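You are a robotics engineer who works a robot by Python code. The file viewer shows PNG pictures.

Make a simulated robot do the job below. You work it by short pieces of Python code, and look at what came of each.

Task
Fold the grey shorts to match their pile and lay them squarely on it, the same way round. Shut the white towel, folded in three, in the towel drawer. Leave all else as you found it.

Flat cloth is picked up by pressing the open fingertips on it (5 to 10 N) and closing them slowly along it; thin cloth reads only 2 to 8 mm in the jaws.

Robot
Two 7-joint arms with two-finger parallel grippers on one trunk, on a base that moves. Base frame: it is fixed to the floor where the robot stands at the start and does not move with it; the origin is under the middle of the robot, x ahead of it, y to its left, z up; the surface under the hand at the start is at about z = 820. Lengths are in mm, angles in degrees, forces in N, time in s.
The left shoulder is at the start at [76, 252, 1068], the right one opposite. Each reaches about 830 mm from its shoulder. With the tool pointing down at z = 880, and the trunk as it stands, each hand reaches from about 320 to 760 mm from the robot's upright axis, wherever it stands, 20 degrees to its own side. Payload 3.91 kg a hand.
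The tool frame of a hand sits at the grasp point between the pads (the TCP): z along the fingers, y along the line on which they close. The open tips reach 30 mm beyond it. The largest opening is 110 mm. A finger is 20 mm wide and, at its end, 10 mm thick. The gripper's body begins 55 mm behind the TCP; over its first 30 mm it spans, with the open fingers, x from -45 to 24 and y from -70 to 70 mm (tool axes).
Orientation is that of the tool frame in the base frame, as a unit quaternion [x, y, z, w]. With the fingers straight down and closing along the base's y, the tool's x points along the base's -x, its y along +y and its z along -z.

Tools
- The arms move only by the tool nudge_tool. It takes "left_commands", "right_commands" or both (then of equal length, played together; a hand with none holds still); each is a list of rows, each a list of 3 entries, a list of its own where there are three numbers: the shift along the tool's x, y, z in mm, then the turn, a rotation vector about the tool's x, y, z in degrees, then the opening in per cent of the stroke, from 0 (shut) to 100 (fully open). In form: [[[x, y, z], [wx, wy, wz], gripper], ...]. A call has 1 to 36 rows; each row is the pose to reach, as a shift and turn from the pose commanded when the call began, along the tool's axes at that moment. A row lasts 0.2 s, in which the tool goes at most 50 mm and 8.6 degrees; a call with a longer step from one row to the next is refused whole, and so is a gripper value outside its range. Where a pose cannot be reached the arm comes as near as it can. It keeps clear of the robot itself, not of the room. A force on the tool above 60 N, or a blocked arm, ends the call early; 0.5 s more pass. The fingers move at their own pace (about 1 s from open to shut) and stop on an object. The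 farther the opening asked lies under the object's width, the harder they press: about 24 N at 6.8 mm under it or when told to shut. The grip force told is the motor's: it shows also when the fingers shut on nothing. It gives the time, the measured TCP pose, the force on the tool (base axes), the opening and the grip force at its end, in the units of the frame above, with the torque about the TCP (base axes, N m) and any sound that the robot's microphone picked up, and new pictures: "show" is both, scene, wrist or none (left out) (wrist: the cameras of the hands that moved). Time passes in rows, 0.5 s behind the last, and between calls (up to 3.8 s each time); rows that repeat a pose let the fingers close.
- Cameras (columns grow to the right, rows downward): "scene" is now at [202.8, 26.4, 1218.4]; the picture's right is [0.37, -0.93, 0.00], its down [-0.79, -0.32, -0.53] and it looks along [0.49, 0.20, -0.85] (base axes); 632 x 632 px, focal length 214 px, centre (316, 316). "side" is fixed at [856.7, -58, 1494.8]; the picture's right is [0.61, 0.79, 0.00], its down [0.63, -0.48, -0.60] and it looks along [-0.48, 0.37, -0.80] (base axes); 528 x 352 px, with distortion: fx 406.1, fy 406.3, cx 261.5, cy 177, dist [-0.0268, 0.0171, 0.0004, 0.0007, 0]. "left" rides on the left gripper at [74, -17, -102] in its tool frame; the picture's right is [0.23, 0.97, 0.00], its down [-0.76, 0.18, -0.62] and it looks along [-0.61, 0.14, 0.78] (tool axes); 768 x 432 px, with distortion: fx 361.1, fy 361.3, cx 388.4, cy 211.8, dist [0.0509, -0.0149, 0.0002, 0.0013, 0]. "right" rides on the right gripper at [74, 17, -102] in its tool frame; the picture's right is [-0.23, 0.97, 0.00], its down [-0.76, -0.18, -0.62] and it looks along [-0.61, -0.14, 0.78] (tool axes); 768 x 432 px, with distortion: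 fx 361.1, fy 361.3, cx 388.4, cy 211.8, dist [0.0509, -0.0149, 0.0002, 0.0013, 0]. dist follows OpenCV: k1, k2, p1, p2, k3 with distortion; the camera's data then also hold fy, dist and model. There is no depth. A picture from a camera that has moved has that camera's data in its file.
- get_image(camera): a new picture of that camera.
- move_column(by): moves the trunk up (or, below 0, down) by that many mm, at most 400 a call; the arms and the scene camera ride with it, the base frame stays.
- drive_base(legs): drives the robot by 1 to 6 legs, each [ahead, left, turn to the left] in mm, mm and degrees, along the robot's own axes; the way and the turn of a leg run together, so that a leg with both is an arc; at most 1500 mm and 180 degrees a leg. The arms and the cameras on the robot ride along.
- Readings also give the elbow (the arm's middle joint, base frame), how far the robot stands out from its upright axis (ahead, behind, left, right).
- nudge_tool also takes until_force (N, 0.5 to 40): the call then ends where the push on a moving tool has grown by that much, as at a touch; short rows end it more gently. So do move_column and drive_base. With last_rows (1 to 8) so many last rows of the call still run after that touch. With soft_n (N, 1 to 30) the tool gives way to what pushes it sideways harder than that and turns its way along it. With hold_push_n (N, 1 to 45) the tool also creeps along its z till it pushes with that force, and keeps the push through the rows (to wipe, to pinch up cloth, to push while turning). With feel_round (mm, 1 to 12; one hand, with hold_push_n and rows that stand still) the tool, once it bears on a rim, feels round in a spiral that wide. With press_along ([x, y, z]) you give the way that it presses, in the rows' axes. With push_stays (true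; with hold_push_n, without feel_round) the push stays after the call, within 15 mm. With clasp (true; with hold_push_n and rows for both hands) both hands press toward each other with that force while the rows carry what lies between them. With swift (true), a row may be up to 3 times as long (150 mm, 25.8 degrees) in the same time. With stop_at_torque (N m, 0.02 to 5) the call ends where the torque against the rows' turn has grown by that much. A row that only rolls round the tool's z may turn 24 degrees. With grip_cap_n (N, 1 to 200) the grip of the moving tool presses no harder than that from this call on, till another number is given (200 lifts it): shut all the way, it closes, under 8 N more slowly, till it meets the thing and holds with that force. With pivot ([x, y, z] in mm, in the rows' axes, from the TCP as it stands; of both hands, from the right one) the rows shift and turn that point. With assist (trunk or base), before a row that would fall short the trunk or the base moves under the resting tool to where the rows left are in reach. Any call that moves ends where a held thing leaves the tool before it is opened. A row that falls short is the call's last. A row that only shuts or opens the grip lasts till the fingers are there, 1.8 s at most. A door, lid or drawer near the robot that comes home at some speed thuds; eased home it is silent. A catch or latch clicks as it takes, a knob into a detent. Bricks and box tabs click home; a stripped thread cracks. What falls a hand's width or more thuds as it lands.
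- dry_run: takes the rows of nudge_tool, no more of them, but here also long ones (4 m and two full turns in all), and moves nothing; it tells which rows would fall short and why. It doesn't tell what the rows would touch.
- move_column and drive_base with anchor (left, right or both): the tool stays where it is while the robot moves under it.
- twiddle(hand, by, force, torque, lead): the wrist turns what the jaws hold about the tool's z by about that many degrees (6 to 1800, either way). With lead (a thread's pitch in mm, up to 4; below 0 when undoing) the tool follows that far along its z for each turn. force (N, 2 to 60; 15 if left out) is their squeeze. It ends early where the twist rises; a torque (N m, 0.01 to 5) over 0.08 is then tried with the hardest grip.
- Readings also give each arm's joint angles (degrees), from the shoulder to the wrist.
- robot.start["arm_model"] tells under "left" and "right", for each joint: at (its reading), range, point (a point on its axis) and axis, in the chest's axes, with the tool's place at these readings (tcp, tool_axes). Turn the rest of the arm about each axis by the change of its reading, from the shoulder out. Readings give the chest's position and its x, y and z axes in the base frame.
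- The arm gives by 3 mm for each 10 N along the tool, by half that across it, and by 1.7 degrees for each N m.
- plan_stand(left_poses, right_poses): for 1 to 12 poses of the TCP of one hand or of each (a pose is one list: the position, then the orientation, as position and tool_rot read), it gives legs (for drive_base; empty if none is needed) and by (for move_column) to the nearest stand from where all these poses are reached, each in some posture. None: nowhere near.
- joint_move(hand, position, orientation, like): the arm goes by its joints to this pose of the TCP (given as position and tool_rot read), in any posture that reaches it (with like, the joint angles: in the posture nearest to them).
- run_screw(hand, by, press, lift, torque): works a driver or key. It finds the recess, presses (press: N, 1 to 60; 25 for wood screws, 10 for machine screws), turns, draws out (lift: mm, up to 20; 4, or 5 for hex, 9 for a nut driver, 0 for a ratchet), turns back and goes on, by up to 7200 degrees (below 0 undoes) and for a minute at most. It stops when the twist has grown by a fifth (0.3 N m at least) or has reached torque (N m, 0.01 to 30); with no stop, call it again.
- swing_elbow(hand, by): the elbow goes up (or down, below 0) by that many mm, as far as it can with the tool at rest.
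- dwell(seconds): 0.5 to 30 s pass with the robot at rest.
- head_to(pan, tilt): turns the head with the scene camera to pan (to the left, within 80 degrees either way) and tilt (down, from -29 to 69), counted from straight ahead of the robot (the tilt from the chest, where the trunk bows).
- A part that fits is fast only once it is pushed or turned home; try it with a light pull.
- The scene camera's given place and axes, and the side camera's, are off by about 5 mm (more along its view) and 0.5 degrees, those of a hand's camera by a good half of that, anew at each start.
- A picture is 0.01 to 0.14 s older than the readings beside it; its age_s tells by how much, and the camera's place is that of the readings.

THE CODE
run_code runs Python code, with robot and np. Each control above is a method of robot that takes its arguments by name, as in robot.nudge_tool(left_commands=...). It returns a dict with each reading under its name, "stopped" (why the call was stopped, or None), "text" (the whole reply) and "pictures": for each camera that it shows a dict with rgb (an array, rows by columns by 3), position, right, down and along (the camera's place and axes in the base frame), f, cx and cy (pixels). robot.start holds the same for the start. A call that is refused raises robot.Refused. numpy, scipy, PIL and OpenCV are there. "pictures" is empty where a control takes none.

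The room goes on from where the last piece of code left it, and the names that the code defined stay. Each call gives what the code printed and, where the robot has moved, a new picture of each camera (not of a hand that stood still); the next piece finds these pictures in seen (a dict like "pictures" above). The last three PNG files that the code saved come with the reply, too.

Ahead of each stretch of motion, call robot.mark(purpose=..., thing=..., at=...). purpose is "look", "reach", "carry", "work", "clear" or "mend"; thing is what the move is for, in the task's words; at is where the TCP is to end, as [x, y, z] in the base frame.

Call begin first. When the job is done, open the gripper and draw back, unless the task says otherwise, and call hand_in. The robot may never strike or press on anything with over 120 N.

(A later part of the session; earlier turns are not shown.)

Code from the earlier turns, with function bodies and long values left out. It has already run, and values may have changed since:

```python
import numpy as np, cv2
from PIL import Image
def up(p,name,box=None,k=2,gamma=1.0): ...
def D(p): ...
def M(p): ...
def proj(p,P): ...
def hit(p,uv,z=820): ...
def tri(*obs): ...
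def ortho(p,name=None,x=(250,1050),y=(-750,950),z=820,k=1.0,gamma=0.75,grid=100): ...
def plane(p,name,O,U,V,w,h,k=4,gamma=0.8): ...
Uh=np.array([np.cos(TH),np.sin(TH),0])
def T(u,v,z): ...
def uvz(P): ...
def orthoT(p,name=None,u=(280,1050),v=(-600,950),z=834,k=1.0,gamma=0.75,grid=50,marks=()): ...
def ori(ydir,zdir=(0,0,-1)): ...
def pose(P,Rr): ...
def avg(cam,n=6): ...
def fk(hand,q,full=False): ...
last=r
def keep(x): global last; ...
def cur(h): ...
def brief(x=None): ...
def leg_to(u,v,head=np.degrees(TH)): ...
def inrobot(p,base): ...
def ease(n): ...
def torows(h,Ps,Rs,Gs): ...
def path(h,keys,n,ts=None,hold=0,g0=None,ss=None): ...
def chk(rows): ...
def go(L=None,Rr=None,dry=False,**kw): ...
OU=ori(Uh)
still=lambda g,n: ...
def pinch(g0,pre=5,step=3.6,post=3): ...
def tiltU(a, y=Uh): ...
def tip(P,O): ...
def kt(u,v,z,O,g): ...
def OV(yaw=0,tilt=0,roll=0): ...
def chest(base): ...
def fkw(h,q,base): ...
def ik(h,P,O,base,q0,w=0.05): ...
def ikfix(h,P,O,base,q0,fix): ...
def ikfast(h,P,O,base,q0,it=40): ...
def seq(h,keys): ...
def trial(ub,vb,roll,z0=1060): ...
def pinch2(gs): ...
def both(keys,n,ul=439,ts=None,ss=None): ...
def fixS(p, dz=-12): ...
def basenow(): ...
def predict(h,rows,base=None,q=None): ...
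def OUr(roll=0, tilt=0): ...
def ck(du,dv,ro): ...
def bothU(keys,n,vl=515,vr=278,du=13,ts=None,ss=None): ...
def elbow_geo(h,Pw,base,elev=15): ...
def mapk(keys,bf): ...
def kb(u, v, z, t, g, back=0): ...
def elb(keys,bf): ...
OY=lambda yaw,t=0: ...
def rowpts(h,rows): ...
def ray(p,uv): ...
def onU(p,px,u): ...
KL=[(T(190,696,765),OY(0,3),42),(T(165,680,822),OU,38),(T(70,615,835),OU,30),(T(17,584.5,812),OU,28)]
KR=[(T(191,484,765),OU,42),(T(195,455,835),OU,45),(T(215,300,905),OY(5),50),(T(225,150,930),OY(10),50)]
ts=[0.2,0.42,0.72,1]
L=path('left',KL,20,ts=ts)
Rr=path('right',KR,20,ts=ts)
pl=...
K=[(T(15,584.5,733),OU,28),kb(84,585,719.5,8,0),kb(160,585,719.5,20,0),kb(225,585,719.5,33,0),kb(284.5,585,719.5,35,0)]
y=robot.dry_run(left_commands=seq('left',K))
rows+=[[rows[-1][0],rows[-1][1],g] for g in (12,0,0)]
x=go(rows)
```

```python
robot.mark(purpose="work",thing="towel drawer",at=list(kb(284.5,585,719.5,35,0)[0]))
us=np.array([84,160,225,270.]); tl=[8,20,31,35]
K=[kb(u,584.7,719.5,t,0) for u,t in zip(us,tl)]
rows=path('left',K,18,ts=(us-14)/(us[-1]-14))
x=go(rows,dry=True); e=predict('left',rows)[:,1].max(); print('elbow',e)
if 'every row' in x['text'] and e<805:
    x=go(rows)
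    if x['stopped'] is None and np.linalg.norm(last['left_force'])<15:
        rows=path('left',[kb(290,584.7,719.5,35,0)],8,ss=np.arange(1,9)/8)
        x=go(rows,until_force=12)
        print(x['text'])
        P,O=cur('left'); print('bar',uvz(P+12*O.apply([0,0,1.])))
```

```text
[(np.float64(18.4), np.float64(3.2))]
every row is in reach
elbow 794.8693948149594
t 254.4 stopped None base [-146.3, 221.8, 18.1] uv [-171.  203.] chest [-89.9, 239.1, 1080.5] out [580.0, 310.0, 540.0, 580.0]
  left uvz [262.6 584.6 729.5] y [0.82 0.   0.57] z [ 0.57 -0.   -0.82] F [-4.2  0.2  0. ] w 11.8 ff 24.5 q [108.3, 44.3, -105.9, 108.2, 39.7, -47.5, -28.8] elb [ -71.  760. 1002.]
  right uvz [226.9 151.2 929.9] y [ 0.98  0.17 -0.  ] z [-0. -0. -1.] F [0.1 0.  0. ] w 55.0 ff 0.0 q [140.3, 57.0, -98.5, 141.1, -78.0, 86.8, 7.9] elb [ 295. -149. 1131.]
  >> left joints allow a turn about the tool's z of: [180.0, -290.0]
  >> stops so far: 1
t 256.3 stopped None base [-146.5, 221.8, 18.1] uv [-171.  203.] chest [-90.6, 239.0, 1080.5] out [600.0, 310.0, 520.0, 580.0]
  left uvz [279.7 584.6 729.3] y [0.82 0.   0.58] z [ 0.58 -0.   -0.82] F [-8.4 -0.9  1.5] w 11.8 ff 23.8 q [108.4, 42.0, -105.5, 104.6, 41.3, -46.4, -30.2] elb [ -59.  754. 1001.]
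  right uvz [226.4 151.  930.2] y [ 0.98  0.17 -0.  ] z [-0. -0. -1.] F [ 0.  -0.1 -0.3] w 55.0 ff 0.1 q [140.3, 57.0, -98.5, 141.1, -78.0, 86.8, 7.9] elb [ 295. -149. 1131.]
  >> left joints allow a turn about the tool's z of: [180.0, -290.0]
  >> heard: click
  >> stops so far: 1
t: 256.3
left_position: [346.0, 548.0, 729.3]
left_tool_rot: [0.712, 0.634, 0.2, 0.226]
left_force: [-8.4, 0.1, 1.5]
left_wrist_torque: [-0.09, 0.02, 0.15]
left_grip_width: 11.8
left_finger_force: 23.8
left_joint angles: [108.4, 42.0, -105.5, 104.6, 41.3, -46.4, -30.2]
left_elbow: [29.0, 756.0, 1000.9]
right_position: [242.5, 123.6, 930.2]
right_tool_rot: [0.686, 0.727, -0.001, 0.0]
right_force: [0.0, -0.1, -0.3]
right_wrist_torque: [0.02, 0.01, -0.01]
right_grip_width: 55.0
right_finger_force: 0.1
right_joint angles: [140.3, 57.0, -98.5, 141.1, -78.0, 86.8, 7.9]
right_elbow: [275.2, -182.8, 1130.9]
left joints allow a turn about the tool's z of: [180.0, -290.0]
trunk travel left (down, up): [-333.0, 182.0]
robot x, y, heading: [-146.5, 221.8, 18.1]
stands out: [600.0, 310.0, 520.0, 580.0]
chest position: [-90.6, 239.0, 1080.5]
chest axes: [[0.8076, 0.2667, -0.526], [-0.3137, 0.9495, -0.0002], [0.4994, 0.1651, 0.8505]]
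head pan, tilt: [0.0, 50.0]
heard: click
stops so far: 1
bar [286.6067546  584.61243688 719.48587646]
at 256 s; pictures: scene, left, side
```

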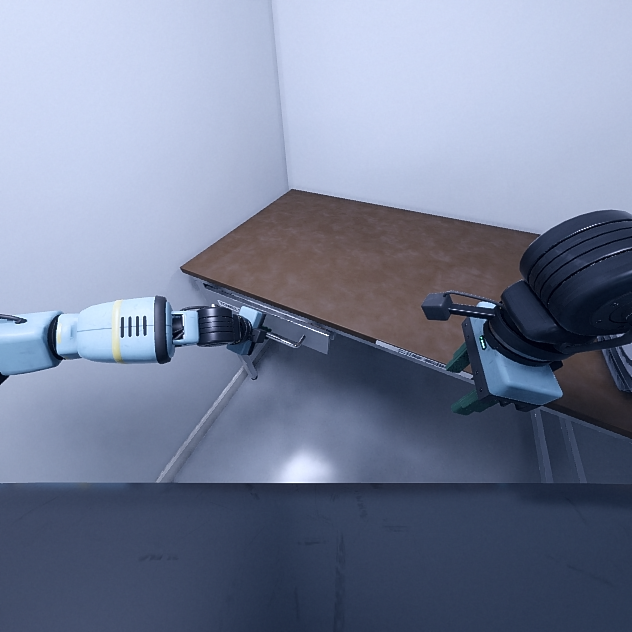

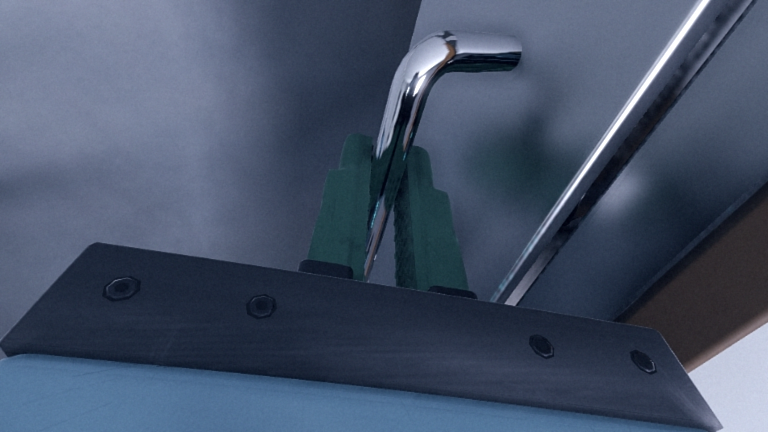

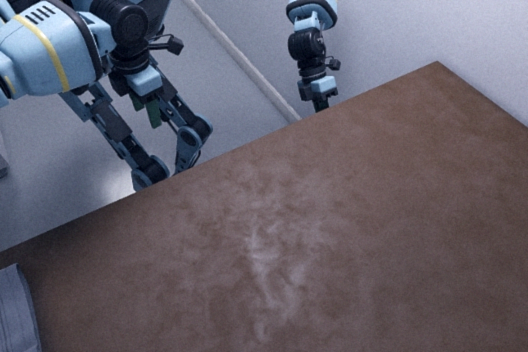

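```python
P,O=cur('left')
end=T(170,560,850)
robot.mark(purpose="clear",thing="towel drawer",at=list(end))
z=O.apply([0,0,1.])
P1=P-3*Uh
rows=path('left',[(P1,O,28)],2,ss=np.array([0.7,1.0]))
K=[(P1-50*z,O,30),(end,OUr(0,20),50)]
r2=path('left',[(P1,O,28)]+K,9,ts=[0.01,0.38,1],g0=28)
rows+=r2
x=go(rows,dry=True); e=predict('left',rows)[:,1].max(); print('elbow',e)
if 'every row' in x['text'] and e<805:
    x=go(rows)
    pl=avg('left',8); up(pl,'l.png',None,1.6,0.8)
    ps=avg('scene',10); up(ps,'s.png',None,2,0.9)
    pd=avg('side',8); up(pd,'d.png',None,2.2,0.9)
```

```text
[(np.float64(28.7), np.float64(3.6))]
every row is in reach
elbow 780.9799484250041
t 259.0 stopped None base [-146.4, 221.8, 18.1] uv [-171.  203.] chest [-89.6, 239.1, 1080.0] out [500.0, 310.0, 560.0, 580.0]
  left uvz [173.  560.4 850. ] y [ 0.94 -0.    0.34] z [ 0.34 -0.   -0.94] F [-0.5 -0.1  0.6] w 54.0 ff 0.0 q [126.1, 51.7, -103.0, 128.4, 69.5, -68.9, -34.2] elb [-103.  779. 1080.]
  right uvz [227.1 151.  930. ] y [ 0.98  0.17 -0.  ] z [-0. -0. -1.] F [ 0.  -0.2 -0.1] w 55.0 ff 0.0 q [140.4, 57.0, -98.4, 141.1, -77.9, 86.9, 7.9] elb [ 295. -149. 1131.]
  >> left joints allow a turn about the tool's z of: [140.0, -210.0]
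  >> stops so far: 1
at 259 s; pictures: scene, left, side, l.png, s.png, d.png
```

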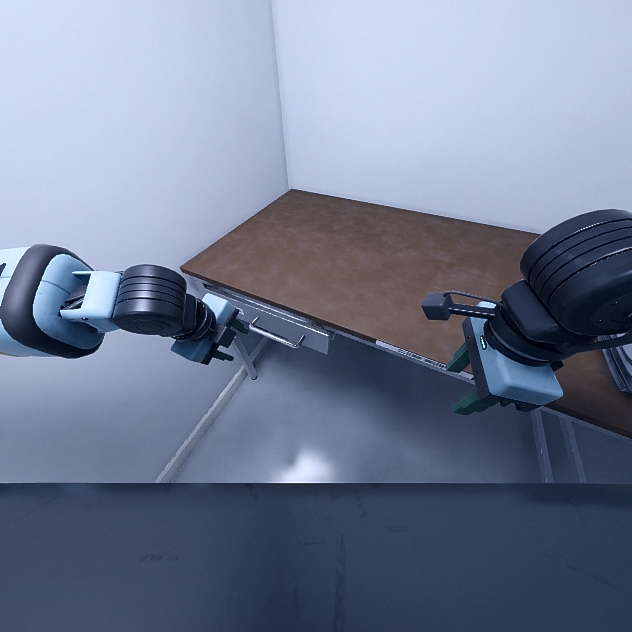

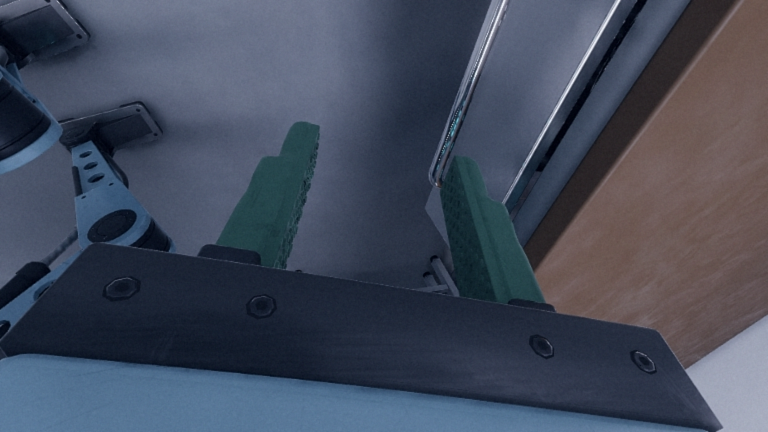

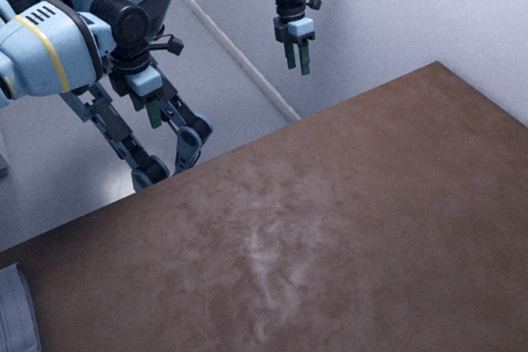

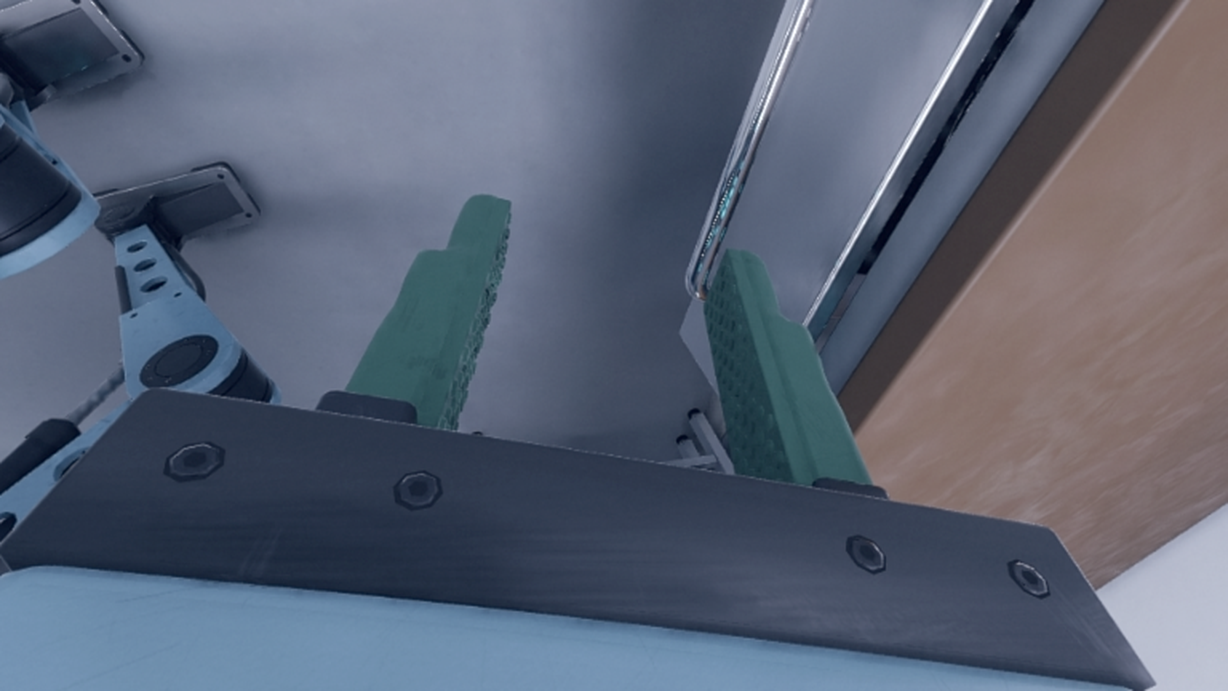

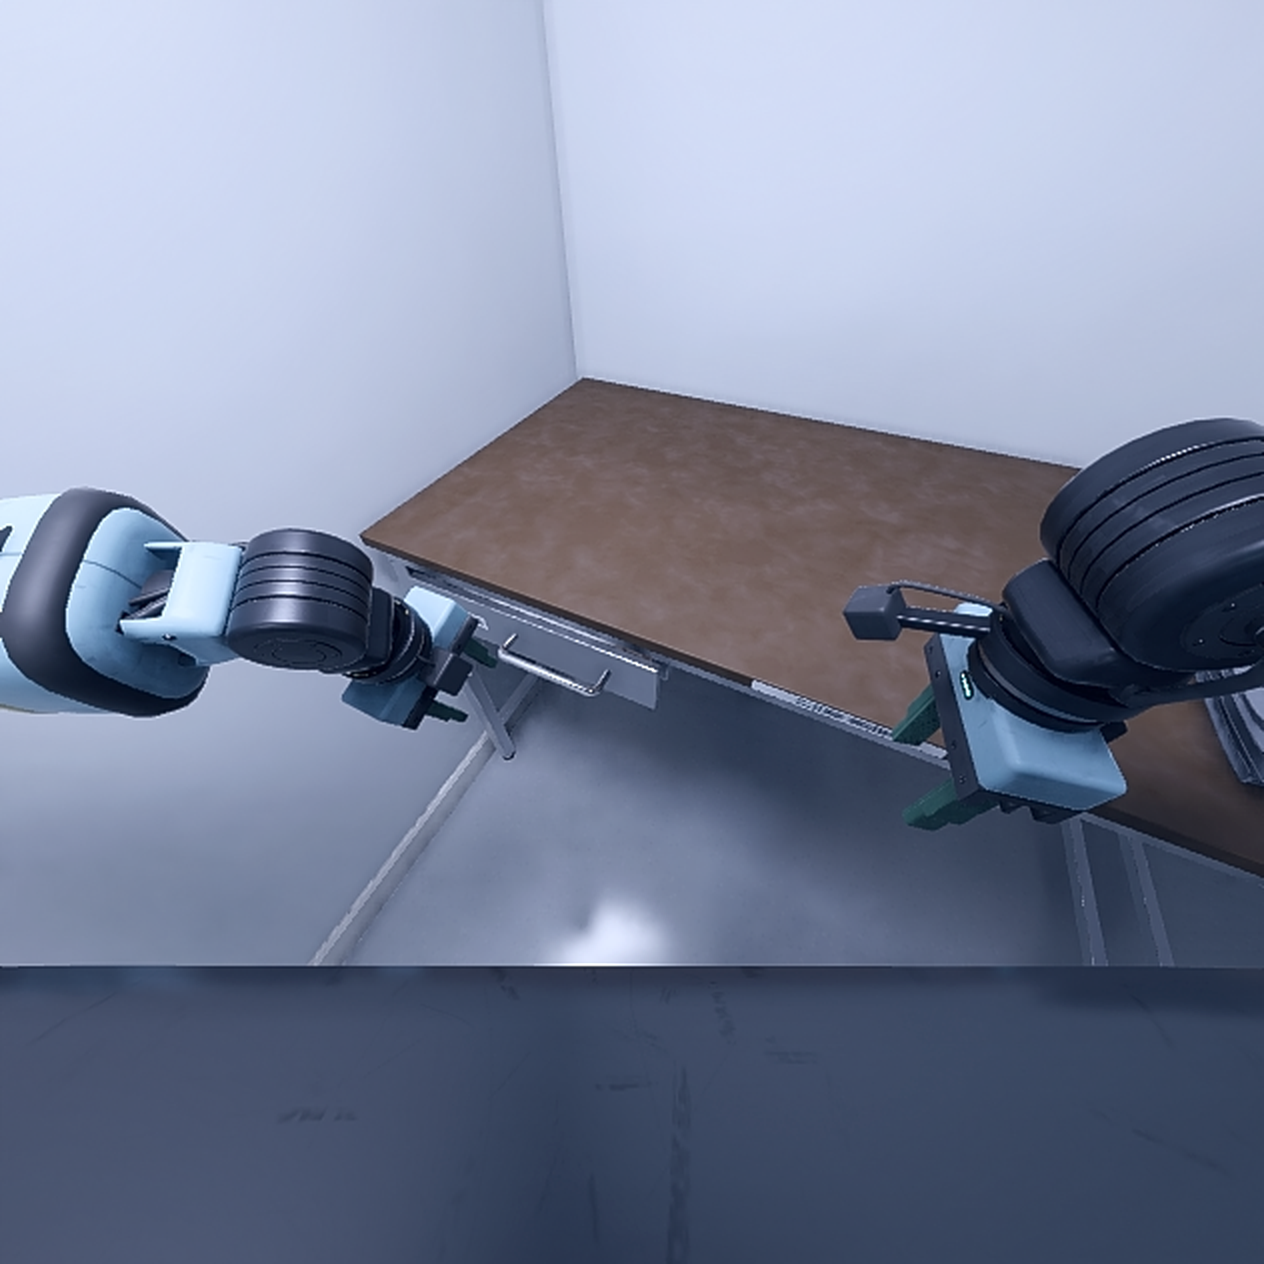

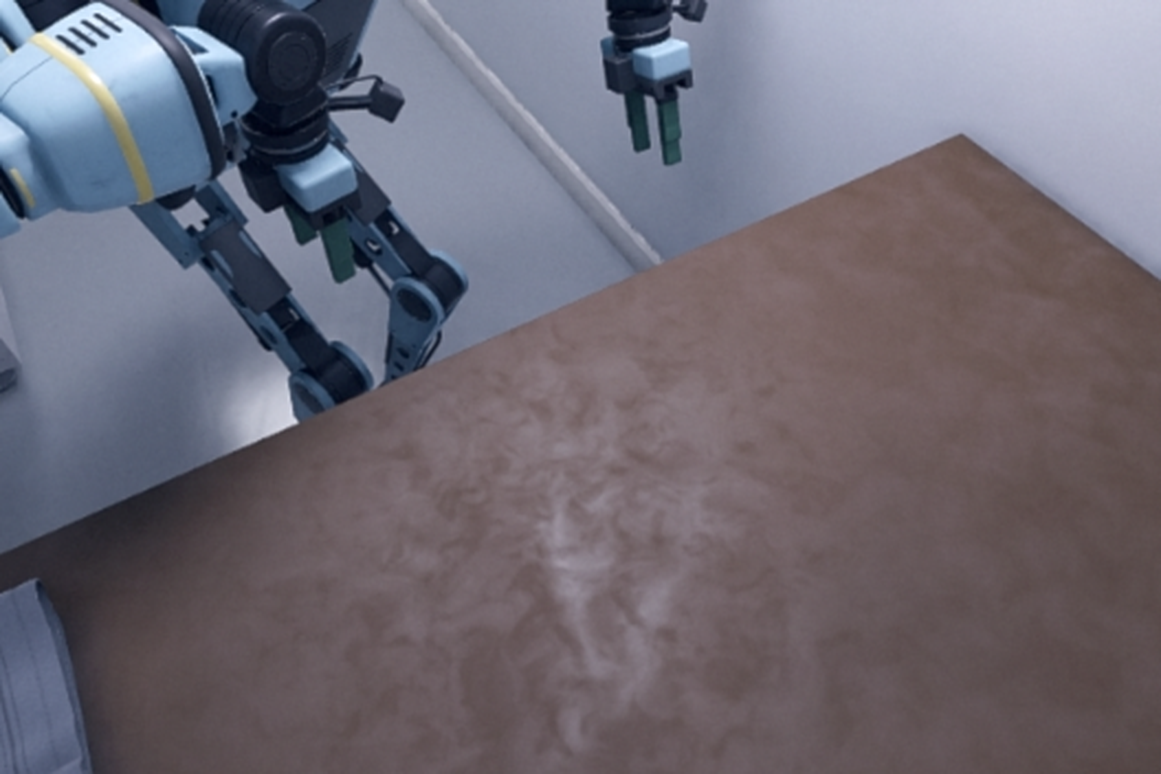

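```python
for px in [(793,30),(757,125),(722,215)]:
    print('bar (left cam)',uvz(hit(pl,(px[0]/1.6,px[1]/1.6),719.5)).round(1))
for px in [(520,662),(560,680)]:
    print('bar (scene)',uvz(hit(fixS(ps),(px[0]/2-.25,px[1]/2-.25),719.5)).round(1))
# older scene pictures kept in the session, from the same stand
c=[]
for k,v in list(globals().items()):
    if isinstance(v,dict) and 'rgb' in v and 'position' in v and v['rgb'].shape[:2]==(632,632):
        c.append((k,np.round(uvz(np.array(v['position'],float)))))
print(c, np.round(uvz(np.array(ps['position'],float))))
p0=robot.start['pictures']['scene']
a=orthoT(fixS(p0),None,u=(220,420),v=(380,830),z=719.5,k=2.2,grid=20,gamma=0.8)
b=orthoT(fixS(ps),None,u=(220,420),v=(380,830),z=719.5,k=2.2,grid=20,gamma=0.8)
Image.fromarray(np.vstack([a,b])).save('cmp.png')
```

```text
bar (left cam) [286.1 599.7 719.5]
bar (left cam) [285.9 561.3 719.5]
bar (left cam) [285.  516.4 719.5]
bar (scene) [286.3 593.6 719.5]
bar (scene) [284.  525.2 719.5]
[('S1', array([ 212.,  -25., 1240.])), ('sc', array([ 198.,   50., 1218.])), ('S2', array([ 166.,  168., 1229.])), ('a_', array([ 198.,   50., 1206.])), ('b_', array([ 166.,  168., 1217.])), ('S3', array([ 166.,  168., 1230.])), ('S4', array([ 366.,  168., 1230.])), ('S5', array([ 366.,  168., 1229.])), ('S6', array([ 366.,  168., 1229.])), ('S7', array([ 283., -187., 1229.])), ('S8', array([ 298., -355., 1229.])), ('S9', array([ 371.,  372., 1229.])), ('Sa', array([  86.,  286., 1229.])), ('c_', array([  86.,  286., 1217.])), ('Sh', array([  26.,  294., 1229.])), ('Sd', array([  27.,  293., 1229.])), ('d_', array([  27.,  293., 1217.])), ('ps', array([  25.,  293., 1231.])), ('pS', array([  26.,  293., 1218.]))] [  25.  293. 1231.]
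at 259 s; pictures: cmp.png
```

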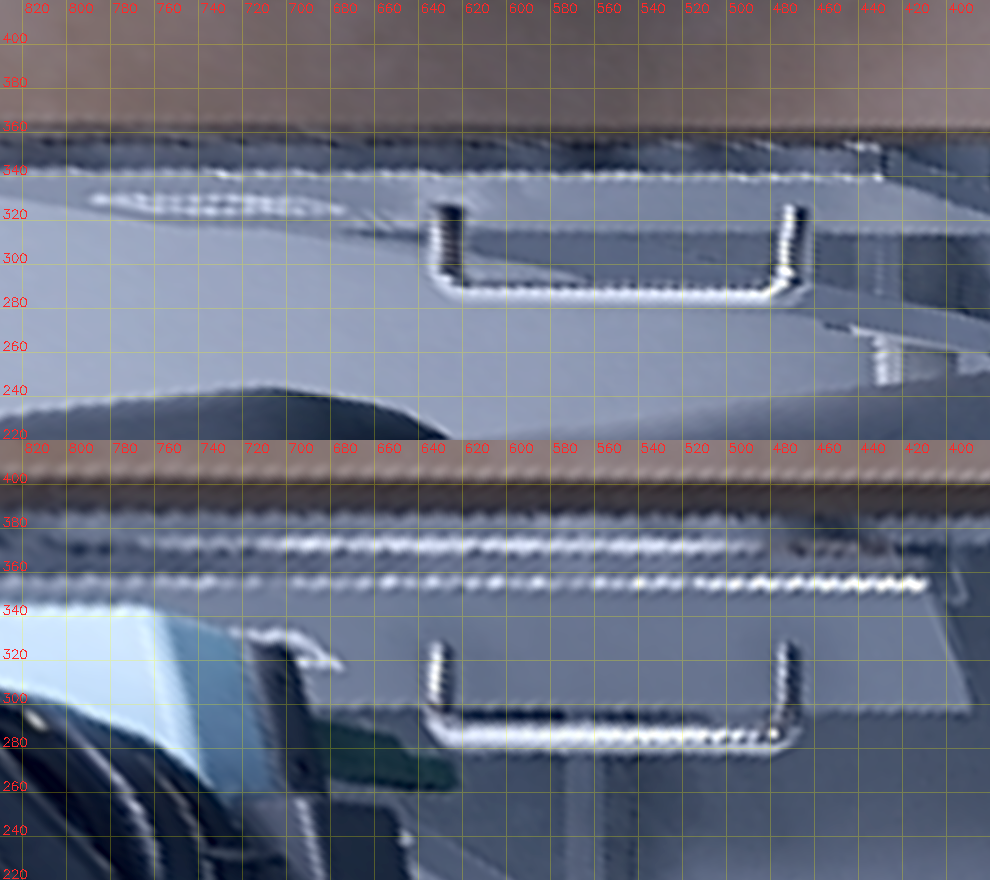

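Request:
hand_in()

```text
Handed in.
```

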